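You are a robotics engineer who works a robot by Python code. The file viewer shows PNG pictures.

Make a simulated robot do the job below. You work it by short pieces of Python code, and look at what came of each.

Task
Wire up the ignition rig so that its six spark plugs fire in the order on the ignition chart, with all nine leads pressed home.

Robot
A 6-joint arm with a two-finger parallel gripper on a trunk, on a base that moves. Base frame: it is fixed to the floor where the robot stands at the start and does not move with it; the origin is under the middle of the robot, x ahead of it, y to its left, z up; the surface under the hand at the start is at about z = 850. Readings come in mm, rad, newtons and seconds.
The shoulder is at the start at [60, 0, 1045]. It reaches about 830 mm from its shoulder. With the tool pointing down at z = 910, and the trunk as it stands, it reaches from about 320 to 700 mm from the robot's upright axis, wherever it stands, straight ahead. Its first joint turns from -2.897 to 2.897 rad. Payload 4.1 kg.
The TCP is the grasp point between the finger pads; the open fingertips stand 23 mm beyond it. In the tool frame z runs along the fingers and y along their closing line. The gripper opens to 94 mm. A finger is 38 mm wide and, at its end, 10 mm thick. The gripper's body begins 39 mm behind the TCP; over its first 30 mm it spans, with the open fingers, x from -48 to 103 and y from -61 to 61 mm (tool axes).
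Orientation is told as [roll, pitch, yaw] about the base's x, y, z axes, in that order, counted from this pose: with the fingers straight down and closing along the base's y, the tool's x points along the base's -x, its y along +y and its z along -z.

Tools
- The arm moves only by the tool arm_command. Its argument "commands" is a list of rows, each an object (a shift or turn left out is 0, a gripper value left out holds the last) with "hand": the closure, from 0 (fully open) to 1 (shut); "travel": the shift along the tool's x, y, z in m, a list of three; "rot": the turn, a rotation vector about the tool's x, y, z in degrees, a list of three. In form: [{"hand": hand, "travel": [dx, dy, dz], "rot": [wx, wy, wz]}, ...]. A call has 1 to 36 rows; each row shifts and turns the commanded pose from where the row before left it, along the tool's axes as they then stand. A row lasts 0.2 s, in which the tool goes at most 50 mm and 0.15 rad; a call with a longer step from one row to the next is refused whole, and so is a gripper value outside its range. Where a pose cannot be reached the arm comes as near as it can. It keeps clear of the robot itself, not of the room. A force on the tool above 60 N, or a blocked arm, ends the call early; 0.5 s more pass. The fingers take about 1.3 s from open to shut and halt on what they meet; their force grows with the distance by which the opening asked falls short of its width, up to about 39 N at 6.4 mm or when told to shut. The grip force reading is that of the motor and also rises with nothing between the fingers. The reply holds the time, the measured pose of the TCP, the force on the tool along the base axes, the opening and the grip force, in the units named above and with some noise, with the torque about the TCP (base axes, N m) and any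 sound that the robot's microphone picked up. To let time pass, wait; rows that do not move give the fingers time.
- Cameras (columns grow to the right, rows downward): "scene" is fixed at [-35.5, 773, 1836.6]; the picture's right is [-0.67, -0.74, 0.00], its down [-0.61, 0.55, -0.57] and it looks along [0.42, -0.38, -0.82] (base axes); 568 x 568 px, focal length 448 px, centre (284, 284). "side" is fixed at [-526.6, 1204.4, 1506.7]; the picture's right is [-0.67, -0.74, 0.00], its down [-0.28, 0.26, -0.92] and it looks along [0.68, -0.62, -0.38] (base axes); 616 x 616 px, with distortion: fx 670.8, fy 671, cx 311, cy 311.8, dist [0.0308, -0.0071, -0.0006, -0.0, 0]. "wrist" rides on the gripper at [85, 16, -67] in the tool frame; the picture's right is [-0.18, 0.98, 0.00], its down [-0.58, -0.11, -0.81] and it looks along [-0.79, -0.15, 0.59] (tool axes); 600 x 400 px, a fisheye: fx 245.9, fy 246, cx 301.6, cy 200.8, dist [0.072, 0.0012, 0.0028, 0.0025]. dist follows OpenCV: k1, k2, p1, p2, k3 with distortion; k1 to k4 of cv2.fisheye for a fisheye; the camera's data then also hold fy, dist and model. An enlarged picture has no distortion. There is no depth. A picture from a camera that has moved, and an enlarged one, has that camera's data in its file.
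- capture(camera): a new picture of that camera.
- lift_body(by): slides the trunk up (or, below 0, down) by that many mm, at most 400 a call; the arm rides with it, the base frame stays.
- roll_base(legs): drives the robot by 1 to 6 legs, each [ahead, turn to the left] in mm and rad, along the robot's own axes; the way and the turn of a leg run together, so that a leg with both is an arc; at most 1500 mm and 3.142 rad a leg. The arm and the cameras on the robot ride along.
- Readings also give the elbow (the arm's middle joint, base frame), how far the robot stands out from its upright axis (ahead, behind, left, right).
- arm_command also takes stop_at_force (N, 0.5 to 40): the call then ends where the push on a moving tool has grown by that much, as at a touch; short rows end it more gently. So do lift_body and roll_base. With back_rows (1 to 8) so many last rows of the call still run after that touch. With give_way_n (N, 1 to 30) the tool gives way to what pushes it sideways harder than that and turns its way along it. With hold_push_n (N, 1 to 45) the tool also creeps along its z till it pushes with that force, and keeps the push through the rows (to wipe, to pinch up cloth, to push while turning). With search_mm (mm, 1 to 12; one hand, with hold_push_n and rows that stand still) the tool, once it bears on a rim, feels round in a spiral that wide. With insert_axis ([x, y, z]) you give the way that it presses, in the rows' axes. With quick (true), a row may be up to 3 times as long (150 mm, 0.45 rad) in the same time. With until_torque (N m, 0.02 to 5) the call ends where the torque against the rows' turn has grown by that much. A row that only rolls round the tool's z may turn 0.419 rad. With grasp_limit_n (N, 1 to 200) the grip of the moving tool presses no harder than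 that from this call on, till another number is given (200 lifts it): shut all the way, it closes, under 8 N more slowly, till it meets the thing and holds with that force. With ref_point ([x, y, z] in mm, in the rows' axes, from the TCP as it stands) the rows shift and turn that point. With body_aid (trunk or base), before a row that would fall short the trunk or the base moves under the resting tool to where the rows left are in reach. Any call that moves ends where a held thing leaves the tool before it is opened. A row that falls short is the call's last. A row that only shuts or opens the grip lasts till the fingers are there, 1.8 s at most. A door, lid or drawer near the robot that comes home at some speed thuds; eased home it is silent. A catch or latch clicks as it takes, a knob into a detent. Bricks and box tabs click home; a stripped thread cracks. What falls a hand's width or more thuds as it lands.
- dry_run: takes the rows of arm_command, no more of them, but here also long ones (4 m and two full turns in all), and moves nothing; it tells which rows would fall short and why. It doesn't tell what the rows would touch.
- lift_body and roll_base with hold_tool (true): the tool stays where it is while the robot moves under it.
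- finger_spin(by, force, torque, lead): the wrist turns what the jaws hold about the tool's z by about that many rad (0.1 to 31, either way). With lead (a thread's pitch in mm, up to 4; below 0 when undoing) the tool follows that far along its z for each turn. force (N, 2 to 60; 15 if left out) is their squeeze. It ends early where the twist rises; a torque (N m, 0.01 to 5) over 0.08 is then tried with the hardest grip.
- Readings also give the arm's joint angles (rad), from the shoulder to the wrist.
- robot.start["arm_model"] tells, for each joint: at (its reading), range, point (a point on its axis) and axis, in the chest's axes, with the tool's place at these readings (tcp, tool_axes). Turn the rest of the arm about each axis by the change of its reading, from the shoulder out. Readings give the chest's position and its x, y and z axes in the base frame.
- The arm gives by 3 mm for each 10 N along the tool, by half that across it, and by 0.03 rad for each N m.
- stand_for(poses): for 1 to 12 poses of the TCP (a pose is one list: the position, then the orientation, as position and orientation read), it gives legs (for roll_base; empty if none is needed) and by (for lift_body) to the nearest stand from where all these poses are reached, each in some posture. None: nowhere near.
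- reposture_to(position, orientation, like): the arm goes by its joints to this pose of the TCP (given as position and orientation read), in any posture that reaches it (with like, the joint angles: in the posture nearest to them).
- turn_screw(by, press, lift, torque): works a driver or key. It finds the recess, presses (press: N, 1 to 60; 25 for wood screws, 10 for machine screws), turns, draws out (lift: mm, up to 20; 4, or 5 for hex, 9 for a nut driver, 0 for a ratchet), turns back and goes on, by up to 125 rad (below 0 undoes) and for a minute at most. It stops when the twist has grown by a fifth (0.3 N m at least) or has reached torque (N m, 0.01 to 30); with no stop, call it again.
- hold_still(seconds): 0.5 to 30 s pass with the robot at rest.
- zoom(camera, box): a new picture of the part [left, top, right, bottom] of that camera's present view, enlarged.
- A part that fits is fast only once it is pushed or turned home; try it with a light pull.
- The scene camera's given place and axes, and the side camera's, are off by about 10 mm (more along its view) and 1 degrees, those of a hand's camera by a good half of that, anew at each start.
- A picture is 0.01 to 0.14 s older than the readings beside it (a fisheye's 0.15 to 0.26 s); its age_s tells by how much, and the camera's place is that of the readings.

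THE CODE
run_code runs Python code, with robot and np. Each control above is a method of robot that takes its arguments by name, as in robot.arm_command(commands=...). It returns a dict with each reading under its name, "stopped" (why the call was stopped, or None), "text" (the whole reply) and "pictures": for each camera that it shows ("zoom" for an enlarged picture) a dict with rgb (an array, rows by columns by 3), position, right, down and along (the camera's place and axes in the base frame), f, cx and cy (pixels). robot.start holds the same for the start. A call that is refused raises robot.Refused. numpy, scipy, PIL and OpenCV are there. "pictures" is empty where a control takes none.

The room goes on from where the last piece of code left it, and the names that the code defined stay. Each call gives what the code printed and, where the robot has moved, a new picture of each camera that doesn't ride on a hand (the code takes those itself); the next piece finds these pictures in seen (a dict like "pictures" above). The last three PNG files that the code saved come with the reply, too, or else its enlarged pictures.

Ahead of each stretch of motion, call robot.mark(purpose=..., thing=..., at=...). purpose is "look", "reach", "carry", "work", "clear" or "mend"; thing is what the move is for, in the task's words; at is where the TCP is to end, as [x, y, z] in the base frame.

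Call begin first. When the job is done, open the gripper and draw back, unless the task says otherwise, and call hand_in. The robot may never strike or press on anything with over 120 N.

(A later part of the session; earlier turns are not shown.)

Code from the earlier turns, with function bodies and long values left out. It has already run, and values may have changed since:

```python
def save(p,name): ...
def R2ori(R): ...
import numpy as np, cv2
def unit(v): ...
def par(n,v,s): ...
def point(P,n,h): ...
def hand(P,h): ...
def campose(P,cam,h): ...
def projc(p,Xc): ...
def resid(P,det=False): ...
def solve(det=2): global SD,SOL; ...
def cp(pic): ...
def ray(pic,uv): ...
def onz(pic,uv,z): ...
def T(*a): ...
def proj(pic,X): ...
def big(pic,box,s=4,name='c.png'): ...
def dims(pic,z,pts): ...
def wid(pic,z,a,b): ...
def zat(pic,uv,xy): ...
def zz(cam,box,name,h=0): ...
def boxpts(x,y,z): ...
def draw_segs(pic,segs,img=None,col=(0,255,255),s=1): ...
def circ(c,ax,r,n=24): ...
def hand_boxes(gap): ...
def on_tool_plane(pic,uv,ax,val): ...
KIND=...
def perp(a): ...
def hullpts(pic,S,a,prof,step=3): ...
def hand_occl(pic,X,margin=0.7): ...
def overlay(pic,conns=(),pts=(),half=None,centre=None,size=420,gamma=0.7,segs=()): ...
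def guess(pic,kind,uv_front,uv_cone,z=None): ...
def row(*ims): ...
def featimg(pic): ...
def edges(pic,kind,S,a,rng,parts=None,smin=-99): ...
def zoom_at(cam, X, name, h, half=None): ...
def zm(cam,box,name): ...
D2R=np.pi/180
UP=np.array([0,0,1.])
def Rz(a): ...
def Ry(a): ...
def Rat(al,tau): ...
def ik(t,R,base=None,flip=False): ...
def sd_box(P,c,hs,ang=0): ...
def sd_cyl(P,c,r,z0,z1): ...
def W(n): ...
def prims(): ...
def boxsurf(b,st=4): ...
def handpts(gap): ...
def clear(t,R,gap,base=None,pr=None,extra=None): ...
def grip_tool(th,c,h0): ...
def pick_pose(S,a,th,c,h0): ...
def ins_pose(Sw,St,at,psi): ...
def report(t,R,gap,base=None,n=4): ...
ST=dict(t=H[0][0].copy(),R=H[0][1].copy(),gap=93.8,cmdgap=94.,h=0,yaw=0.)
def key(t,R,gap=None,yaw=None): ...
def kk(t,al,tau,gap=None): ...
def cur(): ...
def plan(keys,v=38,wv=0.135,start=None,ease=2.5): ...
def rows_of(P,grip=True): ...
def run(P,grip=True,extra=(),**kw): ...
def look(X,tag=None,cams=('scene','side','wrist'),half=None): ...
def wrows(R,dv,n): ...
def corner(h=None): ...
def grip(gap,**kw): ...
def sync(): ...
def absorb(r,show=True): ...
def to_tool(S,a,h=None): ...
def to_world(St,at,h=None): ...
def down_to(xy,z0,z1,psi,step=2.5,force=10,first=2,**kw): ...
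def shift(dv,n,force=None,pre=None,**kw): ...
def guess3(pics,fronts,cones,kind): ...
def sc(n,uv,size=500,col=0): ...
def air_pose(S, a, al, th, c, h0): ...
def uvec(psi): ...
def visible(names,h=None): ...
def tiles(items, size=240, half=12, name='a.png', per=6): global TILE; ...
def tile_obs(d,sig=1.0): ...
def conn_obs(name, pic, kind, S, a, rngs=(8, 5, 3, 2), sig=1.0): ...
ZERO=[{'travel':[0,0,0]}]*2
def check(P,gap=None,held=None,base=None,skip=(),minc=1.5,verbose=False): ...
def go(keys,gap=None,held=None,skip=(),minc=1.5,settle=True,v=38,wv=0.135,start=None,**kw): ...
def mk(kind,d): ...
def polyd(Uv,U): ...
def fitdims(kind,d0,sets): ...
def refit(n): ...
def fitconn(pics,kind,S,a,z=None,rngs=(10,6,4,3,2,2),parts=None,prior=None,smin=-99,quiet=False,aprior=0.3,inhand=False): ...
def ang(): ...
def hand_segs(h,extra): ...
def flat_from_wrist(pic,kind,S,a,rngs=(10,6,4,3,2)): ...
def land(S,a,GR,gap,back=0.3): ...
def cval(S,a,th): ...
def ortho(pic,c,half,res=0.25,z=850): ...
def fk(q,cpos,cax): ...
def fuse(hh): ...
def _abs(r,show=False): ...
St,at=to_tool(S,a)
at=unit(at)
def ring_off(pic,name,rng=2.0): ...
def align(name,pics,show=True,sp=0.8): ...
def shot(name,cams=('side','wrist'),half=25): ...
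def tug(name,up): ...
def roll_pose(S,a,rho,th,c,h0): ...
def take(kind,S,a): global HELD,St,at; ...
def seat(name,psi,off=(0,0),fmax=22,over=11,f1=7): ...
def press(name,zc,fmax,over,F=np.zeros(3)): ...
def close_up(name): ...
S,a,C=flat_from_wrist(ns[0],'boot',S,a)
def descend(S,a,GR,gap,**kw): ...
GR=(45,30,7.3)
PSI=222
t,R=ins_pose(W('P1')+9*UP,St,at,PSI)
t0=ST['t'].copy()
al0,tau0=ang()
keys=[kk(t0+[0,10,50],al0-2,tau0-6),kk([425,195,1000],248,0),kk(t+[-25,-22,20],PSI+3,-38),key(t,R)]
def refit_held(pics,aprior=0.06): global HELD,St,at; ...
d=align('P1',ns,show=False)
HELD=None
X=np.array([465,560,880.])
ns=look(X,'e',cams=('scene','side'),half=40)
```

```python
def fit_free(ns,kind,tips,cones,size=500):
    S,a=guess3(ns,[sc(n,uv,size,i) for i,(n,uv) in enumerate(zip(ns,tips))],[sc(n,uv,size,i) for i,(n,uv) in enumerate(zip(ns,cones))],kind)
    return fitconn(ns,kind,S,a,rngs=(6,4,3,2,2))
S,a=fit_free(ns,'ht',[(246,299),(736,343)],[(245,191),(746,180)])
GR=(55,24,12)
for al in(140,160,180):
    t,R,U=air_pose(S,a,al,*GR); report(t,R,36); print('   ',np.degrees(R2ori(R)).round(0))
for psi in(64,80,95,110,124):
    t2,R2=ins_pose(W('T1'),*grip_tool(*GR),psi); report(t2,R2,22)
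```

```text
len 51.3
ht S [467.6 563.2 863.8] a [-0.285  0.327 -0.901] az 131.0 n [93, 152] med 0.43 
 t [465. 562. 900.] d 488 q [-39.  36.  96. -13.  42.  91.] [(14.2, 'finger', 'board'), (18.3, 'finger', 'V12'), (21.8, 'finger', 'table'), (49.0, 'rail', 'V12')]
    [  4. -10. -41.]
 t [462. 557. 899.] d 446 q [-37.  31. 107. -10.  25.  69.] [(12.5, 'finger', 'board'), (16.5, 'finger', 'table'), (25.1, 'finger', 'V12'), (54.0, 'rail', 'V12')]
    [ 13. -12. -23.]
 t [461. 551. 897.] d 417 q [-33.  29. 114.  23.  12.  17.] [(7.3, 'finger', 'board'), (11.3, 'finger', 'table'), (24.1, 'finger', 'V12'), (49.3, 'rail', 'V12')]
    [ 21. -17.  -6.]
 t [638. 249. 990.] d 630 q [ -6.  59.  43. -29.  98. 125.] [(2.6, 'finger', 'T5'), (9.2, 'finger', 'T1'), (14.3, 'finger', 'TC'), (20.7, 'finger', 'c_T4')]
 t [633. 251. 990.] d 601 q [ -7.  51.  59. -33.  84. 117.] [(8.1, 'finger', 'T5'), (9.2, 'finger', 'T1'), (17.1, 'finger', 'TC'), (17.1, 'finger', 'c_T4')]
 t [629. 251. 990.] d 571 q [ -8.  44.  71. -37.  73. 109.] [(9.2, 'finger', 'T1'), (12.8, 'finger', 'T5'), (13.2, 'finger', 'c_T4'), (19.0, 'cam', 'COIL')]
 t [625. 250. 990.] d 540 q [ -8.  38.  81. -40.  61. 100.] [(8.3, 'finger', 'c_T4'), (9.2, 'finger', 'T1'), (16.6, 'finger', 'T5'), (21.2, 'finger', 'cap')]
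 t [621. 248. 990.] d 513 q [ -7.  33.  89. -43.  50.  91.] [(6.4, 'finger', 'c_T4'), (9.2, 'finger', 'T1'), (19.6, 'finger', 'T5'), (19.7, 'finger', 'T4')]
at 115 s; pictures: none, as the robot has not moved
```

```python
t,R,U=air_pose(S,a,155,*GR); t0=ST['t'].copy(); al0,tau0=ang()
robot.mark(purpose='reach',thing='pin end of the blue lead from spark plug 1',at=[float(x) for x in t])
r=go([kk(t0+34*uvec(al0)+16*UP,al0,tau0+5,30),kk([420,350,990],205,-10,38),kk([395,500,965],170,-5),key(t+34*U+12*UP,R,38)],skip=[('finger','c_P1')],start=cur()+[0,0,0.5,0,0,0,0])
ns=look(S-10*a,'e',cams=('side','wrist'),half=55)
S1,a1=fitconn(ns+['sc48e'],'ht',S,a,rngs=(8,5,3,2),aprior=0.05); print((S1-S).round(1))
save(row(*[overlay(n,[('ht',S1,a1)],size=400,centre=S-10*a,half=36) for n in ns]),'a.png')
```

```text
rows 16 d 335..443 j6 28..46 |j5| 92 |j7| 130 step [ 6.  5.  4. 20.  6. 24.] finger-c_P1:4.3@1 finger-P2:7.4@0 finger-P1:8.1@0 finger-row:14.5@0 rail-P3:29.8@0 rail-P2:33.5@0
h 49 t 118.7 pos [431.6 569.3 923.4] rd [ 1.5  1.1 -0. ] ori [ 11.33 -11.21 -27.15] F [0.1, -0.5, 0.7] M [0.0, 0.0, 0.0] gap 38.4 stop None {'mean force': [0.25, 0.56, 0.02]}
   err [-1.2  0.4 -0.9] [0.16 0.18 0.13]
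ht S [467.  563.6 864.7] a [-0.248  0.309 -0.918] az 128.8 n [84, 291, 93] med 0.45 
[-0.6  0.5  1. ]
at 119 s; pictures: scene, side, a.png
```

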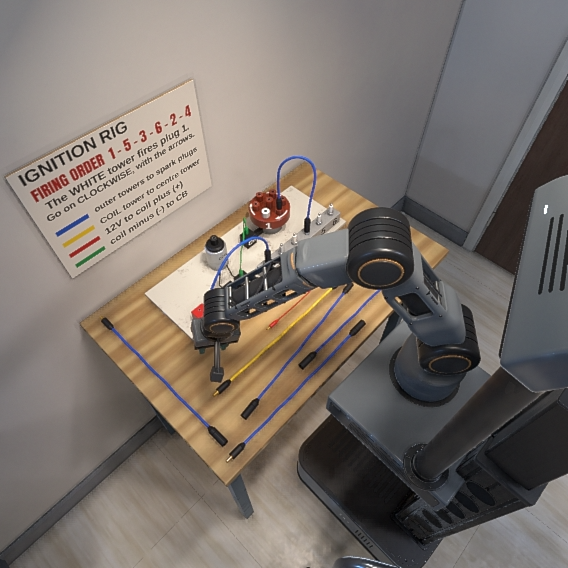

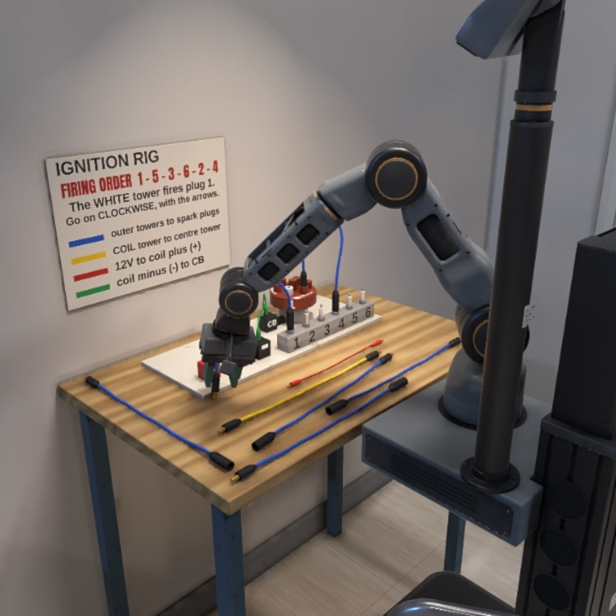

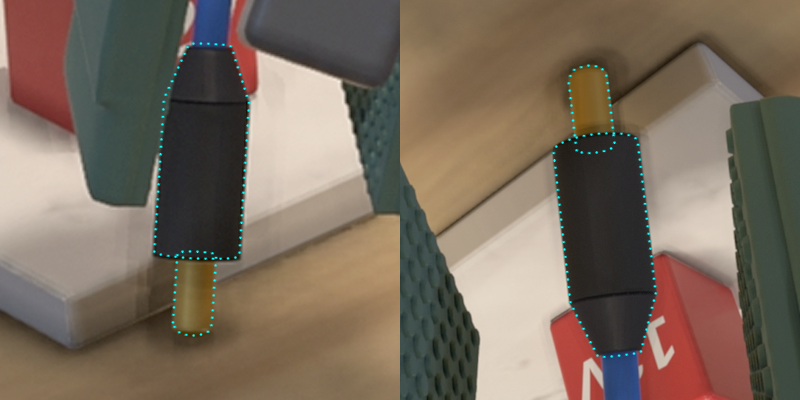

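```python
S=(S+S1)/2; a=unit(a+a1); t,R,U=air_pose(S,a,155,*GR)
r=go([key(t,R,32)],v=14); take('ht',S,a); print(HELD)
PSI=80; t,R=ins_pose(W('T1')+(14.5+7)*UP,St,at,PSI); t0=ST['t'].copy()
robot.mark(purpose='carry',thing='pin end of the plug 1 lead to the white tower',at=[float(x) for x in t])
k1=cur(); k1[:3]+=[6,-14,70]; k1[3]*=0.6
r=go([k1,kk([560,430,1045],120,-28),kk(t+[-3,50,28],84,-35),key(t,R)],gap=14.6,held=HELD,skip=[('held','table')])
ns=look(W('T1')+10*UP); refit_held(ns); d=align('T1',ns)
```

```text
rows 5 d 442..454 j6 29..31 |j5| 15 |j7| 79 step [1. 2. 1. 1. 1. 0.] finger-board:15.1@5 finger-table:18.4@5 finger-V12:23.5@5 rail-V12:54.7@5 motor-V12:57.8@5 rail-table:72.0@5
h 50 t 120.1 pos [461.8 558.1 900.9] rd [ 1.3 -0.2 -0.4] ori [ 11.49 -12.55 -27.57] F [-0.8, 0.0, 0.3] M [0.0, -0.05, 0.0] gap 31.7 stop None {'mean force': [0.14, -0.05, -0.53]}
   err [ 0.6 -0.6  1.4] [ 0.31 -0.02 -0.02]
h 51 t 121.1 pos [461.5 558.  899.8] rd [1.4 0.2 0.5] ori [ 11.34 -13.09 -27.5 ] F [0.0, 0.0, -0.1] M [-0.02, 0.02, -0.02] gap 14.6 stop None {'mean force': [0.16, 0.23, 0.15]}
('ht', array([ 5.571,  0.   , 37.046]), array([0.572, 0.   , 0.82 ]))
rows 16 d 453..610 j6 28..90 |j5| 33 |j7| 115 step [4. 4. 7. 4. 8. 6.] held-table:-0.6@0 held-board:0.3@0 held-T1:7.0@16 finger-board:16.0@0 finger-c_T4:19.5@16 finger-table:20.3@0
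h 52 t 125.0 pos [ 634.9  251.7 1011.9] rd [ 1.6  0.5 -0. ] ori [ -0.5  -34.85 -99.76] F [-0.5, 0.2, -0.2] M [-0.03, -0.02, -0.01] gap 14.6 stop None {'mean force': [0.65, -0.11, -0.33]}
   err [ 1.6  1.  -1. ] [ 0.11  0.4  -0.05]
ht S [631.2 234.9 978.6] a [ 0.012  0.037 -0.999] az 71.9 n [16, 37, 112] med 0.39 ('tool', array([ 4.915, -0.466, 37.215]), array([0.603, 0.013, 0.798]))
was [ 5.57  0.   37.05] [0.572 0.    0.82 ]
sc52 hole mm [-0.35 -0.2 ] tip mm [0.2  0.32]
si52 hole mm [-0.15 -0.05] tip mm [ 0.33 -0.19]
wr52 hole mm [0.35 0.9 ] tip mm [-0.33 -0.19]
hole_eff - W [0.45 0.05 0.81]  move [-0.75 -0.94 -6.48]
at 125 s; pictures: scene, side, a.png
```

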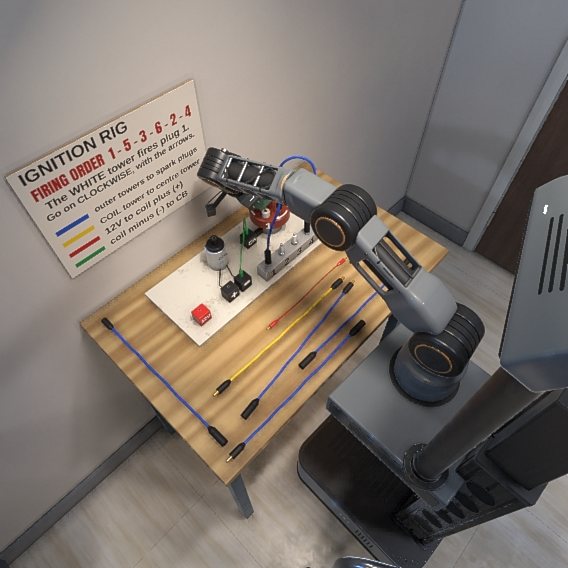

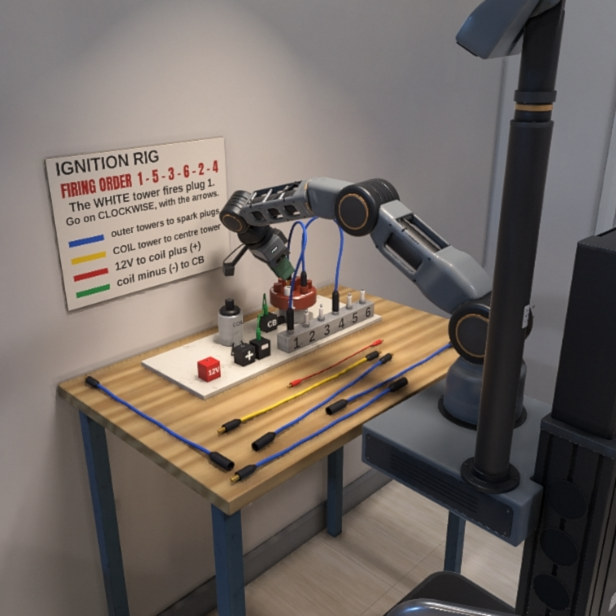

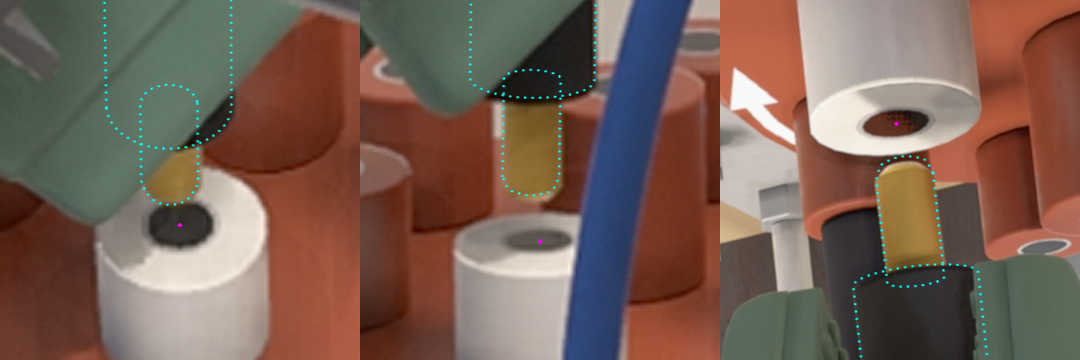

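```python
ok=seat('T1',PSI,off=d[:2]+[0.1,0.3],fmax=22,over=9); close_up('T1')
```

```text
h 53 t 127.2 pos [ 633.8  252.9 1002.8] rd [1.  1.4 0.6] ori [   0.38  -37.2  -100.42] F [0.2, -0.3, 0.1] M [0.0, -0.02, 0.0] gap 14.6 stop stopped in row 8: the force on the tool changed by as much as was asked; the commanded pose now lies on the row's line, as far along as the tool got {'stopped in row 8': "the force on the tool changed by as much as was asked; the commanded pose now lies on the row's line, as far along as the tool got"}
   err [-0.5  0.   5.8] [-0.2  -0.28 -0.19]
   S [630.7 234.6 970.2]
DID NOT ENTER
at 127 s; pictures: scene, side, a.png
```

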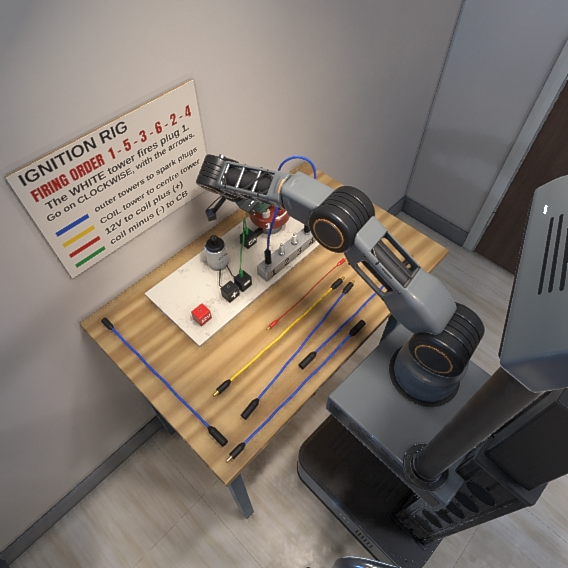

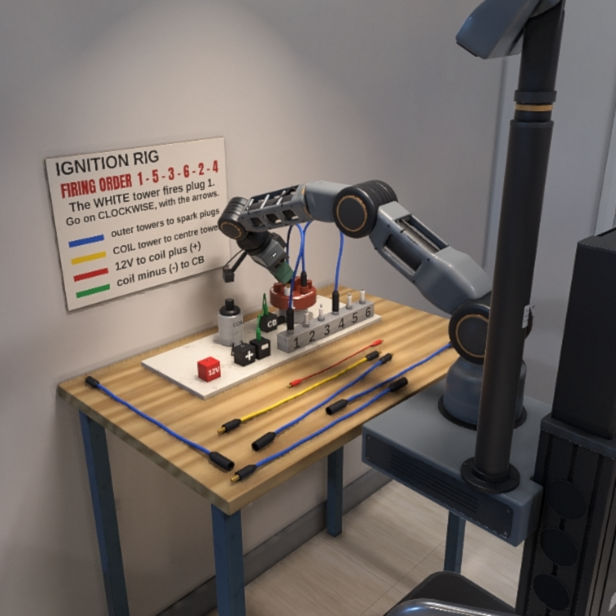

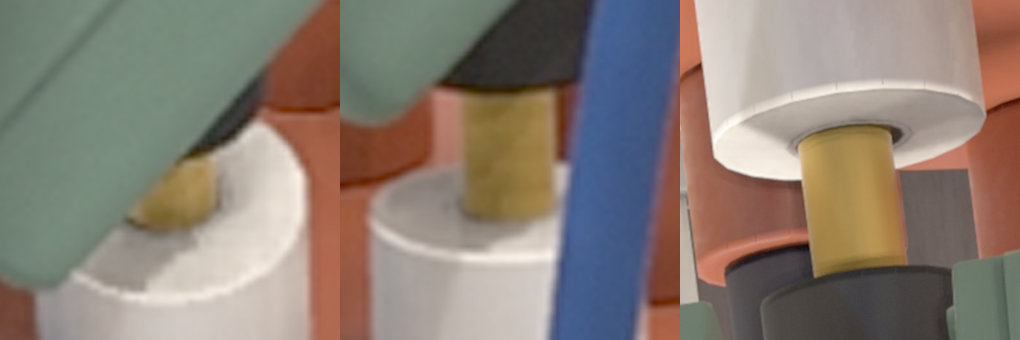

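```python
ok=press('T1',to_world(St,at)[0][2],23,9,F=np.array([1.6,0,0])); close_up('T1')
```

```text
h 54 t 129.8 pos [633.8 253.8 990.6] rd [2.1 1.  0.5] ori [   1.12  -37.8  -100.84] F [2.9, -0.1, 22.1] M [-0.29, 0.06, -0.01] gap 14.5 stop None {'heard': 'snap'}
   S [630.9 235.  958.2]
   seat z target 957.8 over 9.4
at 130 s; pictures: scene, side, a.png
```

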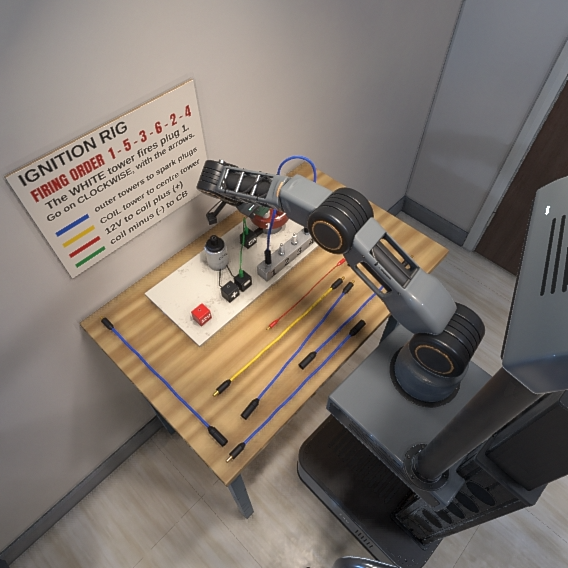

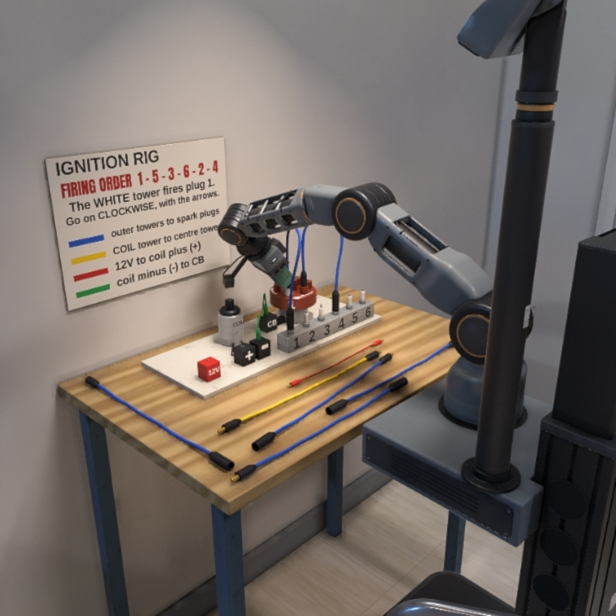

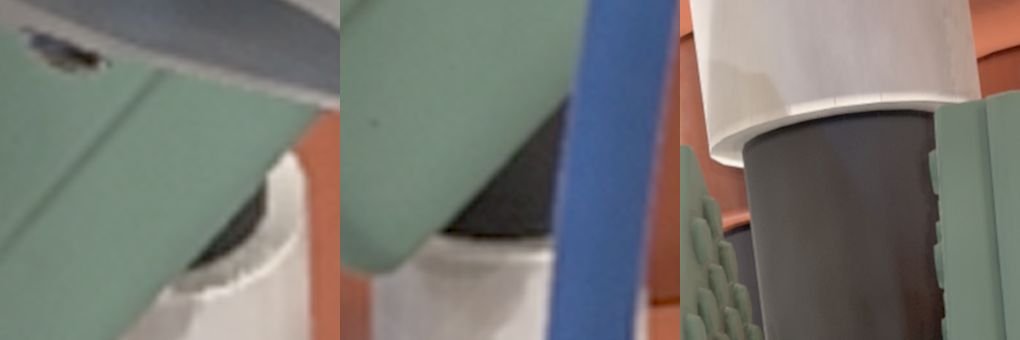

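```python
tug('T1',ST['over']+1.5); HELD=None
t0=ST['t'].copy(); al0,tau0=ang()
S,a=refit('R1'); a=unit([a[0],a[1],0]); S[2]=855.1; GR=(63,14.2,4.6)
t,R,al=pick_pose(S,a,*GR); report(t,R,22)
robot.mark(purpose='clear',thing='lead in the white tower',at=[600,400,1050])
grip(23)
robot.mark(purpose='reach',thing='red lead plug',at=[float(x) for x in t])
r=go([kk(t0+40*uvec(al0)+25*UP,al0,tau0+2),kk([585,410,1055],92,-15),kk([450,450,1010],95,20),kk(t+[3,5,70],al,52),kk(t+[0,0,20],al,GR[0])],skip=[('finger','c_T1')])
ns=look(S-8*a,'e',cams=('wrist',),half=50); S,a,C=flat_from_wrist(ns[0],'lt',S,a)
zz('side',[235,205,375,345],'tmp',ST['h']); zz('scene',[215,140,345,270],'tmp2',ST['h'])
save(row(overlay(ns[0],[('lt',S,a)],size=400),overlay('tmp',size=400),overlay('tmp2',size=400)),'a.png')
```

```text
h 55 t 131.1 pos [633.4 252.5 990.4] rd [1.9 1.3 0.1] ori [   0.35  -37.02 -100.24] F [1.9, 1.9, -2.2] M [0.11, -0.09, 0.01] gap 14.6 stop None {'mean force': [2.1, 0.82, -2.32]}
   rose -0.4
 t [403. 398. 878.] d 360 q [  4.  37. 126.  76.  66.  18.] [(0.5, 'finger', 'table'), (6.4, 'motor', 'table'), (22.4, 'rail', 'table'), (33.1, 'neck', 'table')]
h 56 t 132.1 pos [632.9 251.7 991.4] rd [1.7 1.3 0.1] ori [   0.35  -37.06 -100.25] F [-0.8, 0.2, 0.4] M [0.0, 0.03, 0.02] gap 23.4 stop None {'mean force': [0.42, 0.63, -1.43]}
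rows 18 d 350..623 j6 51..94 |j5| 75 |j7| 118 step [ 5.  7. 11. 11.  7. 13.] finger-c_T1:3.4@0 finger-T5:8.9@0 finger-T1:10.5@0 finger-c_T4:17.7@0 finger-TC:19.4@0 cam-COIL:20.1@0
h 57 t 136.2 pos [402.2 398.5 897.9] rd [1.6 0.9 0.6] ori [ -0.12  63.16 -86.26] F [-0.3, 0.3, 1.0] M [0.0, 0.02, 0.0] gap 23.4 stop None {'mean force': [-0.37, -0.06, 0.34]}
   err [-0.6  0.6  0. ] [ 0.16  0.06 -0.25]
flat [400.6 422.9 855. ] fit z 851.5 len 17.8 az 93.2 shift [-0.4 -0.9 -0.1]
at 136 s; pictures: scene, side, a.png
```

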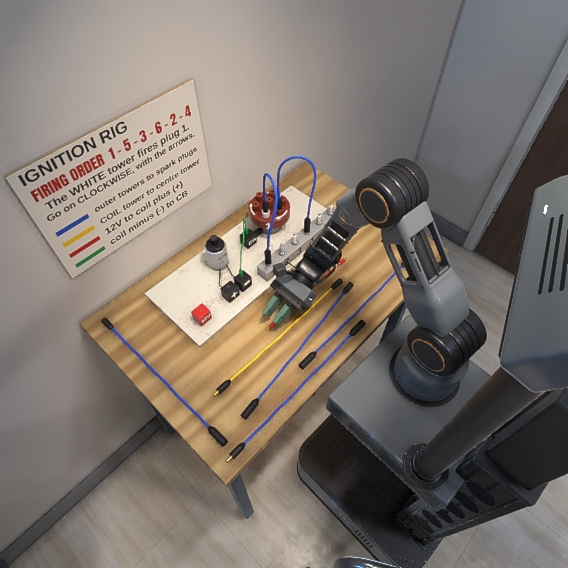

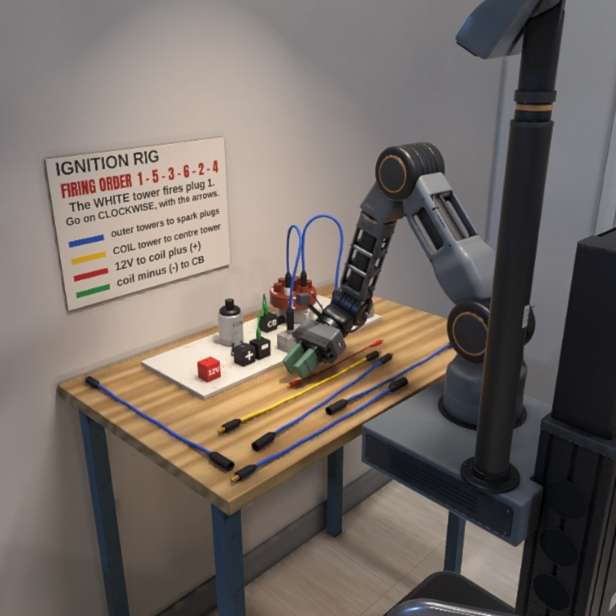

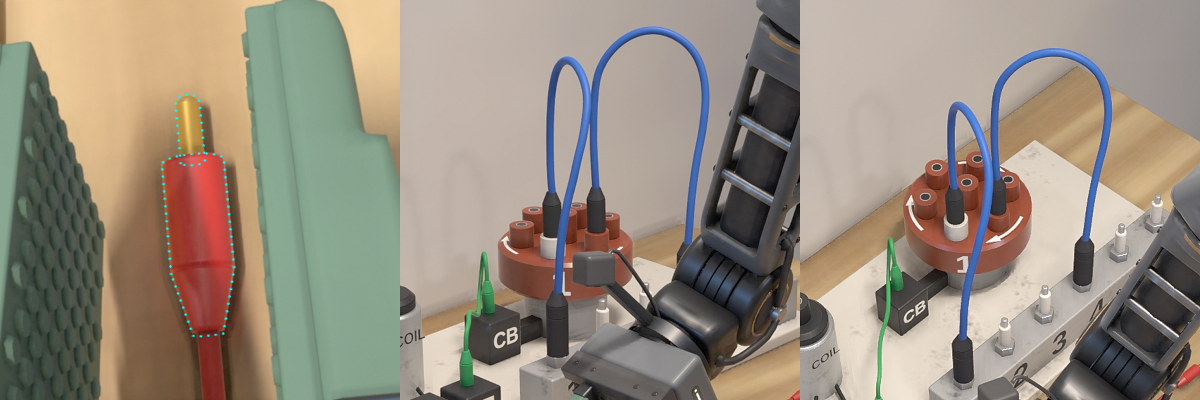

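```python
GR=(63,14.3,4.7); descend(S,a,GR,20)
ns=look(S-8*a,'e',cams=('wrist',),half=50); S,a,C=flat_from_wrist(ns[0],'lt',S,a); cv=cval(S,a,63); print(cv)
if 13.4<=cv[0]<=15.3 and cv[1]>=3.9: take('lt',S,a); print(HELD)
```

```text
rows 6 d 355..357 j6 66..67 |j5| 77 |j7| 21 step [0. 1. 0. 0. 0. 1.] finger-table:0.3@6 motor-table:6.2@6 rail-table:22.2@6 neck-table:32.9@6 rail-board:37.8@6 rail-row:51.3@0
h 58 t 138.0 pos [403.5 397.2 878.6] rd [ 1.5 -0.1  0.3] ori [ -0.16  63.08 -86.78] F [-1.1, 0.5, 0.5] M [-0.01, 0.01, 0.05] gap 20.3 stop None {'mean force': [-0.08, 0.15, 0.27]}
   err [1.4 0.4 0.9] [0.07 0.08 0.19]
corner [402.8 409.1 851.2] c,h0,y (np.float64(13.9), np.float64(3.8), np.float64(-1.3))
flat [401.7 422.8 855. ] fit z 852.2 len 17.8 az 93.2 shift [ 1.1 -0.1  0. ]
(np.float64(13.7), np.float64(3.8), np.float64(-0.3))
at 138 s; pictures: scene, side, 350_zoom.png
```

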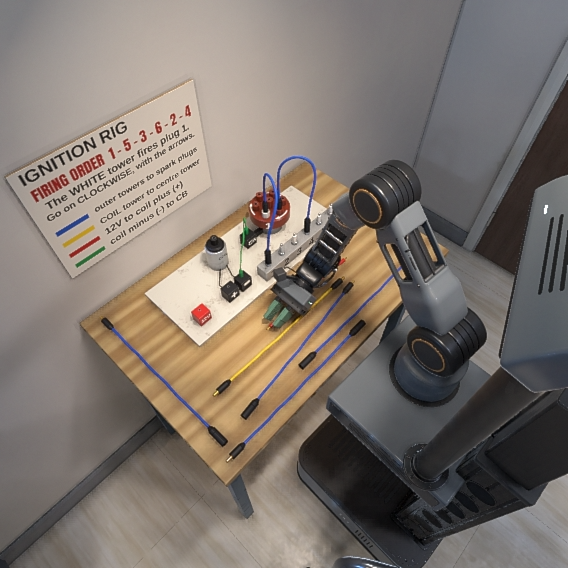

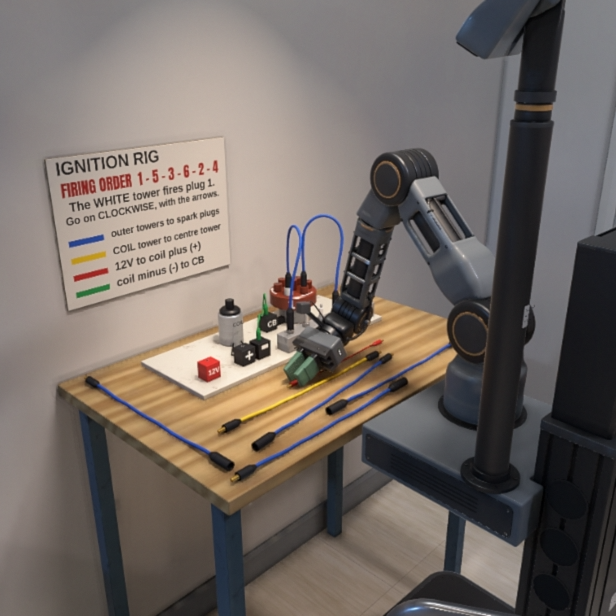

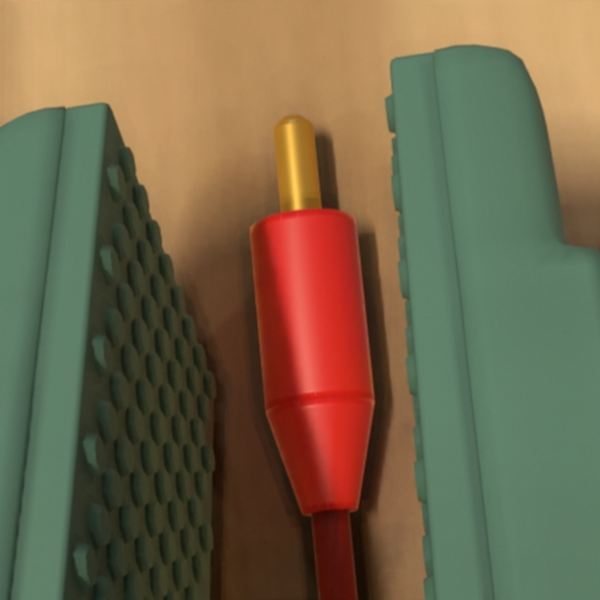

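```python
r=robot.arm_command(commands=wrows(ST['R'],-0.3*a+[0,0,-0.9],1)+ZERO); absorb(r)
ns=look(S-8*a,'e',cams=('wrist',),half=50); S,a,C=flat_from_wrist(ns[0],'lt',S,a); cv=cval(S,a,63); print(cv)
assert 13.2<=cv[0]<=15.5 and cv[1]>=3.9
take('lt',S,a); print(HELD)
PSI=184; t,R=ins_pose(W('V12')+(11.2+6)*UP,St,at,PSI); t0=ST['t'].copy(); al0,tau0=ang()
robot.mark(purpose='carry',thing='red lead plug to 12V',at=[float(x) for x in t])
keys=[kk(t0+[-2,35,36],al0+2,tau0-8),kk([405,545,945],122,24),kk([455,560,962],165,-12),kk(t+[-18,5,14],182,-24),key(t,R)]
r=go(keys,gap=9.4,held=HELD,wv=0.125)
ns=look(W('V12')+10*UP); d=align('V12',ns[1:])
```

```text
h 59 t 138.7 pos [403.6 395.7 877.4] rd [1.4 0.9 0.3] ori [ -0.17  63.1  -86.8 ] F [-0.7, 0.4, 0.2] M [0.01, -0.04, 0.01] gap 20.3 stop None {'mean force': [0.16, -0.34, -0.52]}
flat [401.7 422.7 855. ] fit z 852.5 len 17.9 az 93.1 shift [-0.  -0.1  0. ]
(np.float64(15.1), np.float64(4.9), np.float64(-0.3))
h 60 t 139.5 pos [403.6 395.7 877.4] rd [1.4 0.9 0.3] ori [ -0.17  63.1  -86.8 ] F [0.5, -0.6, 0.0] M [-0.02, 0.03, 0.01] gap 8.8 stop None {'mean force': [-0.09, -0.08, 0.0]}
('lt', array([-7.762,  0.   , 34.274]), array([0.452, 0.   , 0.892]))
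rows 21 d 352..488 j6 29..66 |j5| 77 |j7| 73 step [6. 5. 4. 8. 6. 9.] held-table:-0.1@0 finger-table:0.1@0 motor-table:5.9@0 held-V12:5.9@21 finger-V12:16.7@21 rail-table:21.8@0
h 61 t 144.2 pos [509.3 534.7 944.1] rd [1.7 0.8 0.2] ori [ -0.28 -26.78   4.22] F [-0.4, 0.1, 0.7] M [0.01, 0.0, 0.02] gap 8.8 stop None {'mean force': [0.34, 0.11, -0.21]}
   err [-0.7  0.7 -0.3] [-0.26  0.1   0.1 ]
si61 hole mm [-0.35 -0.2 ] tip mm [-0.78  0.02]
wr61 hole mm [-1.05  0.3 ] tip mm [0.41 0.11]
hole_eff - W [ 0.95 -1.39 -0.43]  move [ 1.7  -1.96 -7.06]
at 145 s; pictures: scene, side, a.png
```

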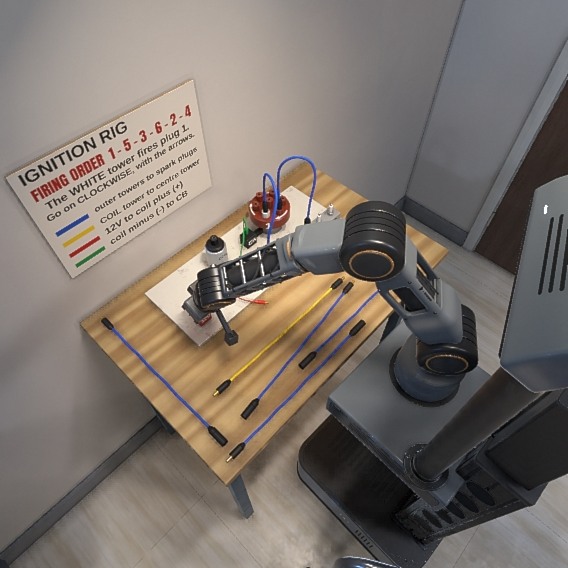

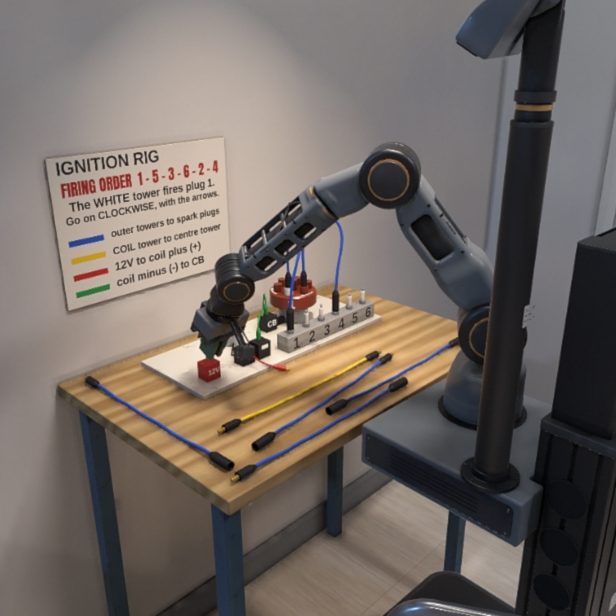

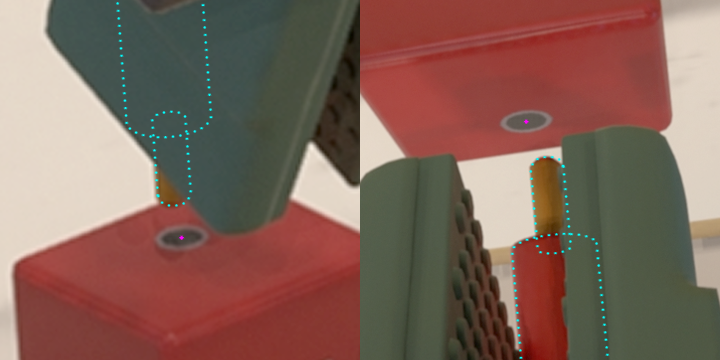

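```python
ok=seat('V12',PSI,off=(0.55,-1.45),fmax=17,over=7); close_up('V12')
```

```text
h 62 t 146.4 pos [510.3 532.6 933.4] rd [1.1 0.3 0.5] ori [  0.18 -27.36   4.  ] F [0.9, 0.6, 3.4] M [0.0, -0.09, -0.03] gap 8.8 stop None {}
   err [-0.3  0.   1.7] [ 0.19 -0.45  0.08]
   S [532.9 534.3 906.5]
h 63 t 148.0 pos [509.7 533.1 926.8] rd [1.1 0.8 0.5] ori [  0.17 -27.78   3.99] F [0.2, -1.1, 12.7] M [0.0, -0.23, -0.02] gap 8.8 stop None {'heard': 'snap'}
   S [532.5 534.8 900.1]
   seat z target 900.1 over 7.0
at 148 s; pictures: scene, side, a.png
```

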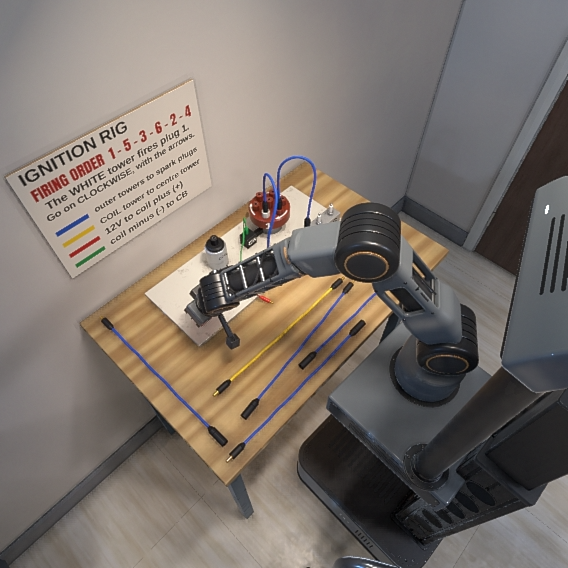

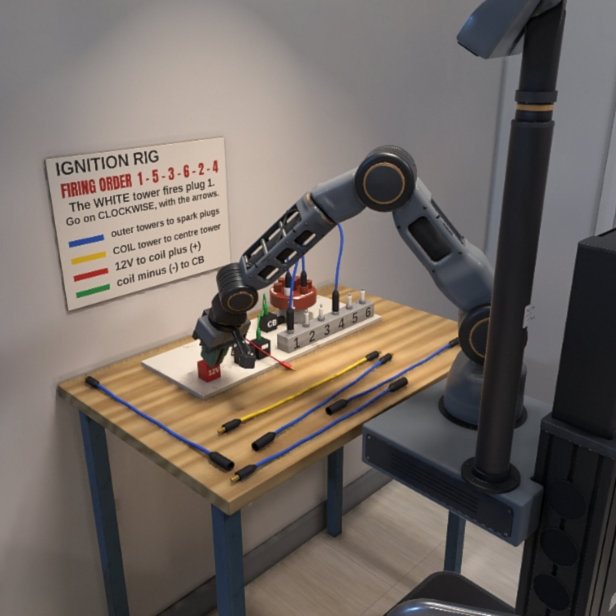

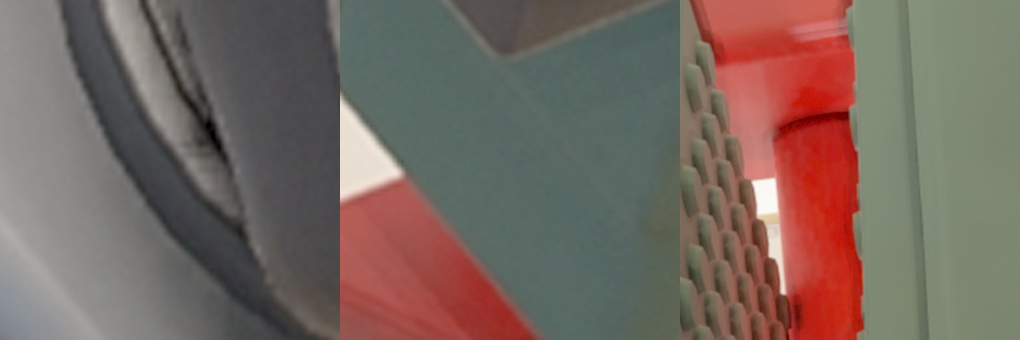

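```python
tug('V12',ST['over']+0.3); HELD=None
t0=ST['t'].copy(); al0,tau0=ang()
robot.mark(purpose='clear',thing='red lead in 12V',at=[440,470,1010])
grip(20)
r=go([kk(t0+30*uvec(al0)+32*UP,al0,tau0+3),kk([440,470,1010],205,-5,22)],skip=[('finger','V12')])
X=np.array([470,355,865.]); ns=look(X,'e',cams=('scene','side'),half=40); zoom_at('wrist',X,'wr%de'%ST['h'],ST['h'],50); ns.append('wr%de'%ST['h'])
save(row(*[overlay(n,[],size=500) for n in ns]),'a.png')
```

```text
h 64 t 149.3 pos [509.9 533.3 927. ] rd [1.2 0.5 0.5] ori [  0.14 -27.26   4.04] F [2.2, 2.6, -0.4] M [0.03, -0.09, 0.0] gap 8.8 stop None {'mean force': [2.8, 2.4, -0.62]}
   rose 0.0
h 65 t 150.1 pos [509.4 532.6 928.2] rd [0.6 0.8 1. ] ori [ -0.28 -26.83   4.27] F [0.3, -0.2, -0.5] M [0.01, -0.01, 0.0] gap 20.1 stop None {'mean force': [1.16, 0.87, 0.1]}
rows 8 d 435..458 j6 27..52 |j5| 33 |j7| 60 step [ 2.  5.  2.  9.  5. 14.] finger-V12:2.5@0 finger-c_V12:3.6@0 finger-board:37.0@0 rail-c_V12:47.1@0 finger-table:49.0@0 motor-c_V12:55.0@0
h 66 t 152.5 pos [ 440.5  470.8 1009.4] rd [ 1.1  0.3 -0.2] ori [ 0.25 -5.24 25.02] F [0.5, -1.2, 0.5] M [0.01, 0.01, 0.02] gap 22.5 stop None {'mean force': [-0.03, -0.01, 0.06]}
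   err [ 0.5  0.8 -0.6] [ 0.33 -0.11  0.04]
at 153 s; pictures: scene, side, a.png
```

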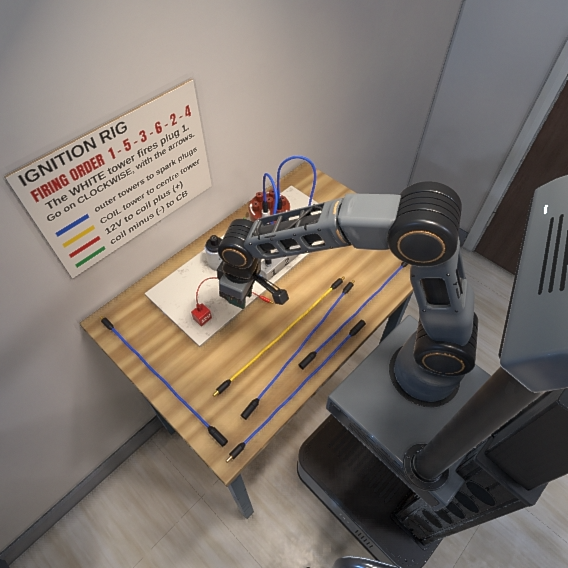

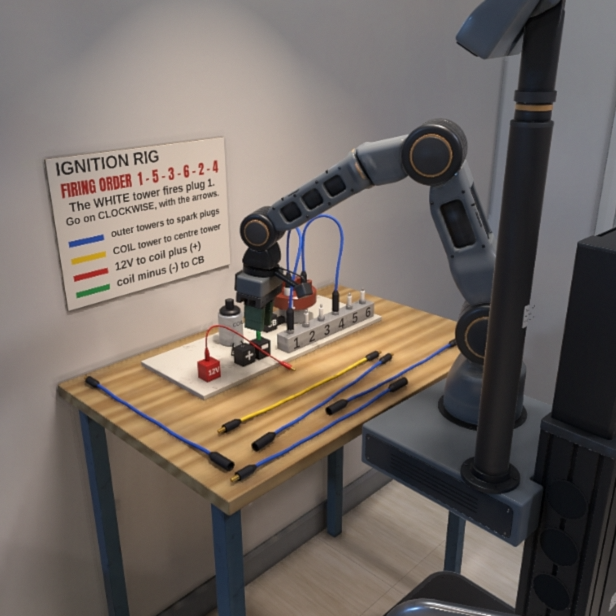

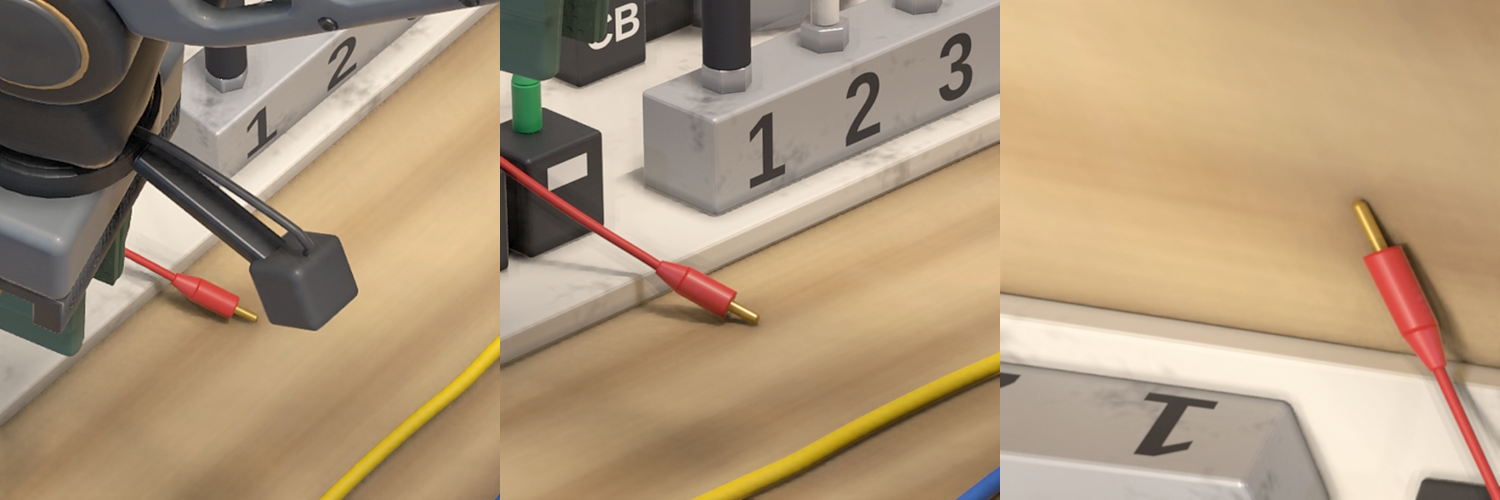

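```python
S,a=fit_free(ns,'lt',[(256,319),(758,321),(1358,201)],[(172,278),(659,266),(1439,367)])
for rho in(0,-15,15,-25,25):
    GR=(62,15,5.2); t,R,U=roll_pose(S,a,rho,*GR); print(rho,np.degrees(R2ori(R)).round(0)); report(t,R,20)
t2,R2=ins_pose(W('PLUS'),*grip_tool(*GR),184); report(t2,R2,19)
```

```text
len 39.0
lt S [459.5 374.3 854.9] a [-0.799 -0.463 -0.383] az 210.1 n [74, 102, 161] med 0.45 
0 [ 0. 39. 30.]
 t [473. 382. 886.] d 539 q [-18.  50.  82.  -6.  88.  -7.] [(-9.1, 'motor', 'MINUS'), (-6.2, 'motor', 'PLUS'), (-2.5, 'rail', 'c_MINUS'), (-0.9, 'rail', 'MINUS')]
-15 [18. 37. 47.]
 t [476. 377. 885.] d 546 q [-15.  51.  79.  -1.  90. -23.] [(-10.4, 'motor', 'MINUS'), (-4.6, 'rail', 'MINUS'), (-3.7, 'motor', 'PLUS'), (-3.6, 'motor', 'c_MINUS')]
15 [-18.  37.  13.]
 t [471. 387. 885.] d 536 q [-21.  50.  82. -12.  87.   8.] [(-7.4, 'motor', 'PLUS'), (-6.4, 'motor', 'MINUS'), (1.2, 'finger', 'table'), (1.7, 'rail', 'c_MINUS')]
-25 [28. 34. 57.]
 t [479. 374. 884.] d 552 q [-13.  53.  77.   2.  93. -33.] [(-10.8, 'motor', 'MINUS'), (-6.8, 'rail', 'MINUS'), (-4.8, 'motor', 'c_MINUS'), (-3.8, 'finger', 'board')]
25 [-28.  34.   3.]
 t [469. 391. 884.] d 537 q [-23.  51.  82. -15.  88.  19.] [(-9.2, 'motor', 'PLUS'), (-5.2, 'motor', 'MINUS'), (-1.5, 'finger', 'table'), (6.1, 'rail', 'c_MINUS')]
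 t [517. 439. 927.] d 412 q [-24.  25. 115. -35.  18.  54.] [(0.5, 'finger', 'PLUS'), (8.0, 'finger', 'MINUS'), (19.6, 'finger', 'c_MINUS'), (35.3, 'finger', 'board')]
at 153 s; pictures: none, as the robot has not moved
```

```python
GR=(46,13,4.8); t,R,U=roll_pose(S,a,0,*GR); report(t,R,22)
S2=np.array([406,372,855.]); a2=np.r_[uvec(231)[:2]*np.cos(.2),-np.sin(.2)]
for aa in(a2,uvec(231)):
    t2,R2,U2=roll_pose(S2,aa,0,62,15,4.7); report(t2,R2,20)
assert clear(t,R,22)[0][0]>0.8
robot.mark(purpose='reach',thing='red lead free plug',at=[float(x) for x in t])
r=go([key(t+45*U+[-5,5,10],R,22),key(t+16*U,R,22)])
ns=look(S-8*a,'e',cams=('side','wrist'),half=50)
S1,a1=fitconn(ns,'lt',S,a,rngs=(6,4,3,2),aprior=0.05)
save(row(*[overlay(n,[('lt',S1,a1)],size=400,centre=S-8*a,half=30) for n in ns]),'a.png')
```

```text
t [464. 377. 884.] d 487 q [-17.  39.  96.  -5.  67.  -8.] [(3.5, 'finger', 'board'), (5.4, 'finger', 'table'), (5.8, 'motor', 'c_MINUS'), (7.3, 'motor', 'MINUS')]
 t [419. 389. 883.] d 505 q [-26.  48.  92. -17.  89. -14.] [(3.4, 'finger', 'table'), (17.8, 'motor', 'board'), (18.4, 'rail', 'PLUS'), (19.2, 'rail', 'MINUS')]
 t [423. 393. 878.] d 532 q [-27.  55.  84. -19. 101. -14.] [(-12.0, 'wrist', 'c_V12'), (0.1, 'rail', 'PLUS'), (0.3, 'finger', 'table'), (2.0, 'fore', 'c_V12')]
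rows 8 d 441..481 j6 52..73 |j5| 5 |j7| 8 step [3. 5. 2. 2. 6. 4.] finger-board:14.4@8 motor-c_MINUS:14.6@8 finger-table:20.2@8 motor-MINUS:22.1@8 rail-c_P1:24.4@8 rail-row:25.7@8
h 67 t 154.6 pos [459.5 372.7 899.1] rd [ 1.  -0.4  1.3] ori [-0.02 23.5  29.67] F [-0.7, 0.8, 0.5] M [0.0, -0.02, -0.01] gap 22.5 stop None {'mean force': [-0.07, 0.32, -0.18]}
   err [ 0.4 -1.3  0.3] [-0.04  0.03 -0.43]
lt S [459.3 375.2 855.7] a [-0.794 -0.466 -0.391] az 210.4 n [69, 275] med 0.28
at 155 s; pictures: scene, side, a.png
```

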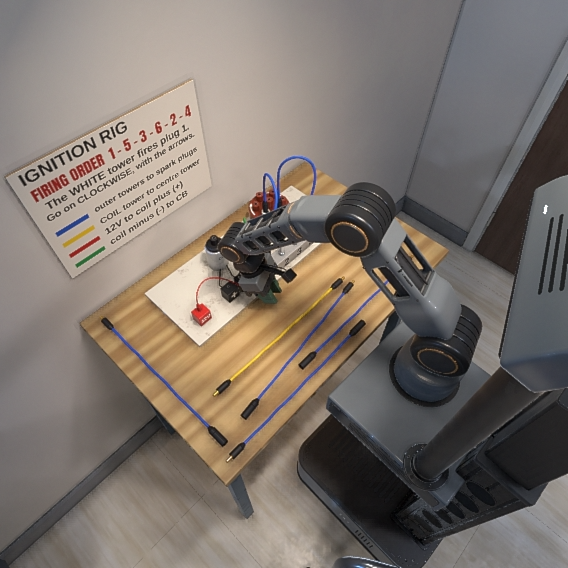

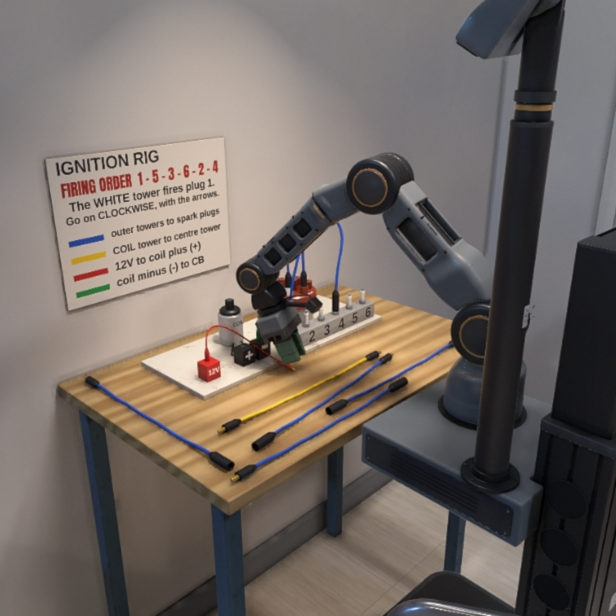

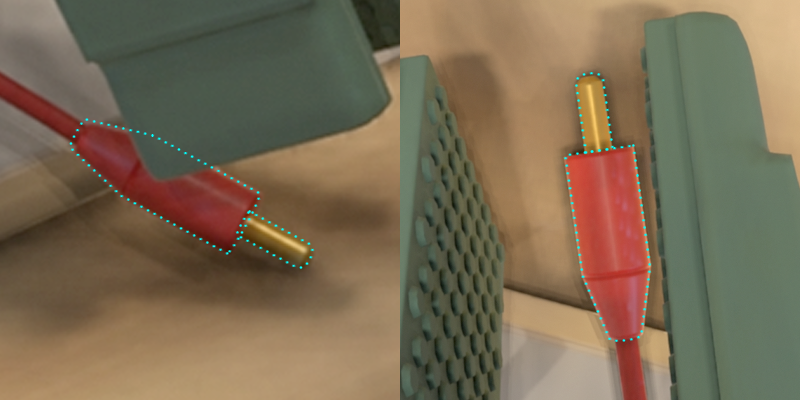

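```python
for xy,az in[((425,378),228),((415,380),228),((410,385),232),((410,390),222),((415,378),238),((405,395),215)]:
    out=[]
    for sl in(8,14,20):
        a2=np.r_[uvec(az)[:2]*np.cos(sl*D2R),-np.sin(sl*D2R)]; S2=np.r_[xy,855.3]; t2,R2,U2=roll_pose(S2,a2,0,62,15,4.8); c=[x for x in clear(t2,R2,20) if x[1:]!=('finger','table')][0]; out.append(c)
    print(xy,az,round(np.linalg.norm(W('V12')[:2]-xy)),out)
```

```text
(425, 378) 228 191 [(-0.3, 'rail', 'MINUS'), (6.3, 'motor', 'PLUS'), (13.9, 'rail', 'MINUS')]
(415, 380) 228 195 [(4.6, 'rail', 'PLUS'), (13.8, 'rail', 'MINUS'), (22.1, 'rail', 'MINUS')]
(410, 385) 232 194 [(9.6, 'rail', 'PLUS'), (19.0, 'rail', 'PLUS'), (27.4, 'rail', 'PLUS')]
(410, 390) 222 190 [(5.7, 'rail', 'PLUS'), (12.6, 'motor', 'PLUS'), (22.7, 'motor', 'PLUS')]
(415, 378) 238 197 [(10.1, 'rail', 'PLUS'), (18.6, 'rail', 'PLUS'), (26.1, 'rail', 'PLUS')]
(405, 395) 215 190 [(6.0, 'motor', 'PLUS'), (10.9, 'motor', 'PLUS'), (21.7, 'motor', 'PLUS')]
at 155 s; pictures: none, as the robot has not moved
```

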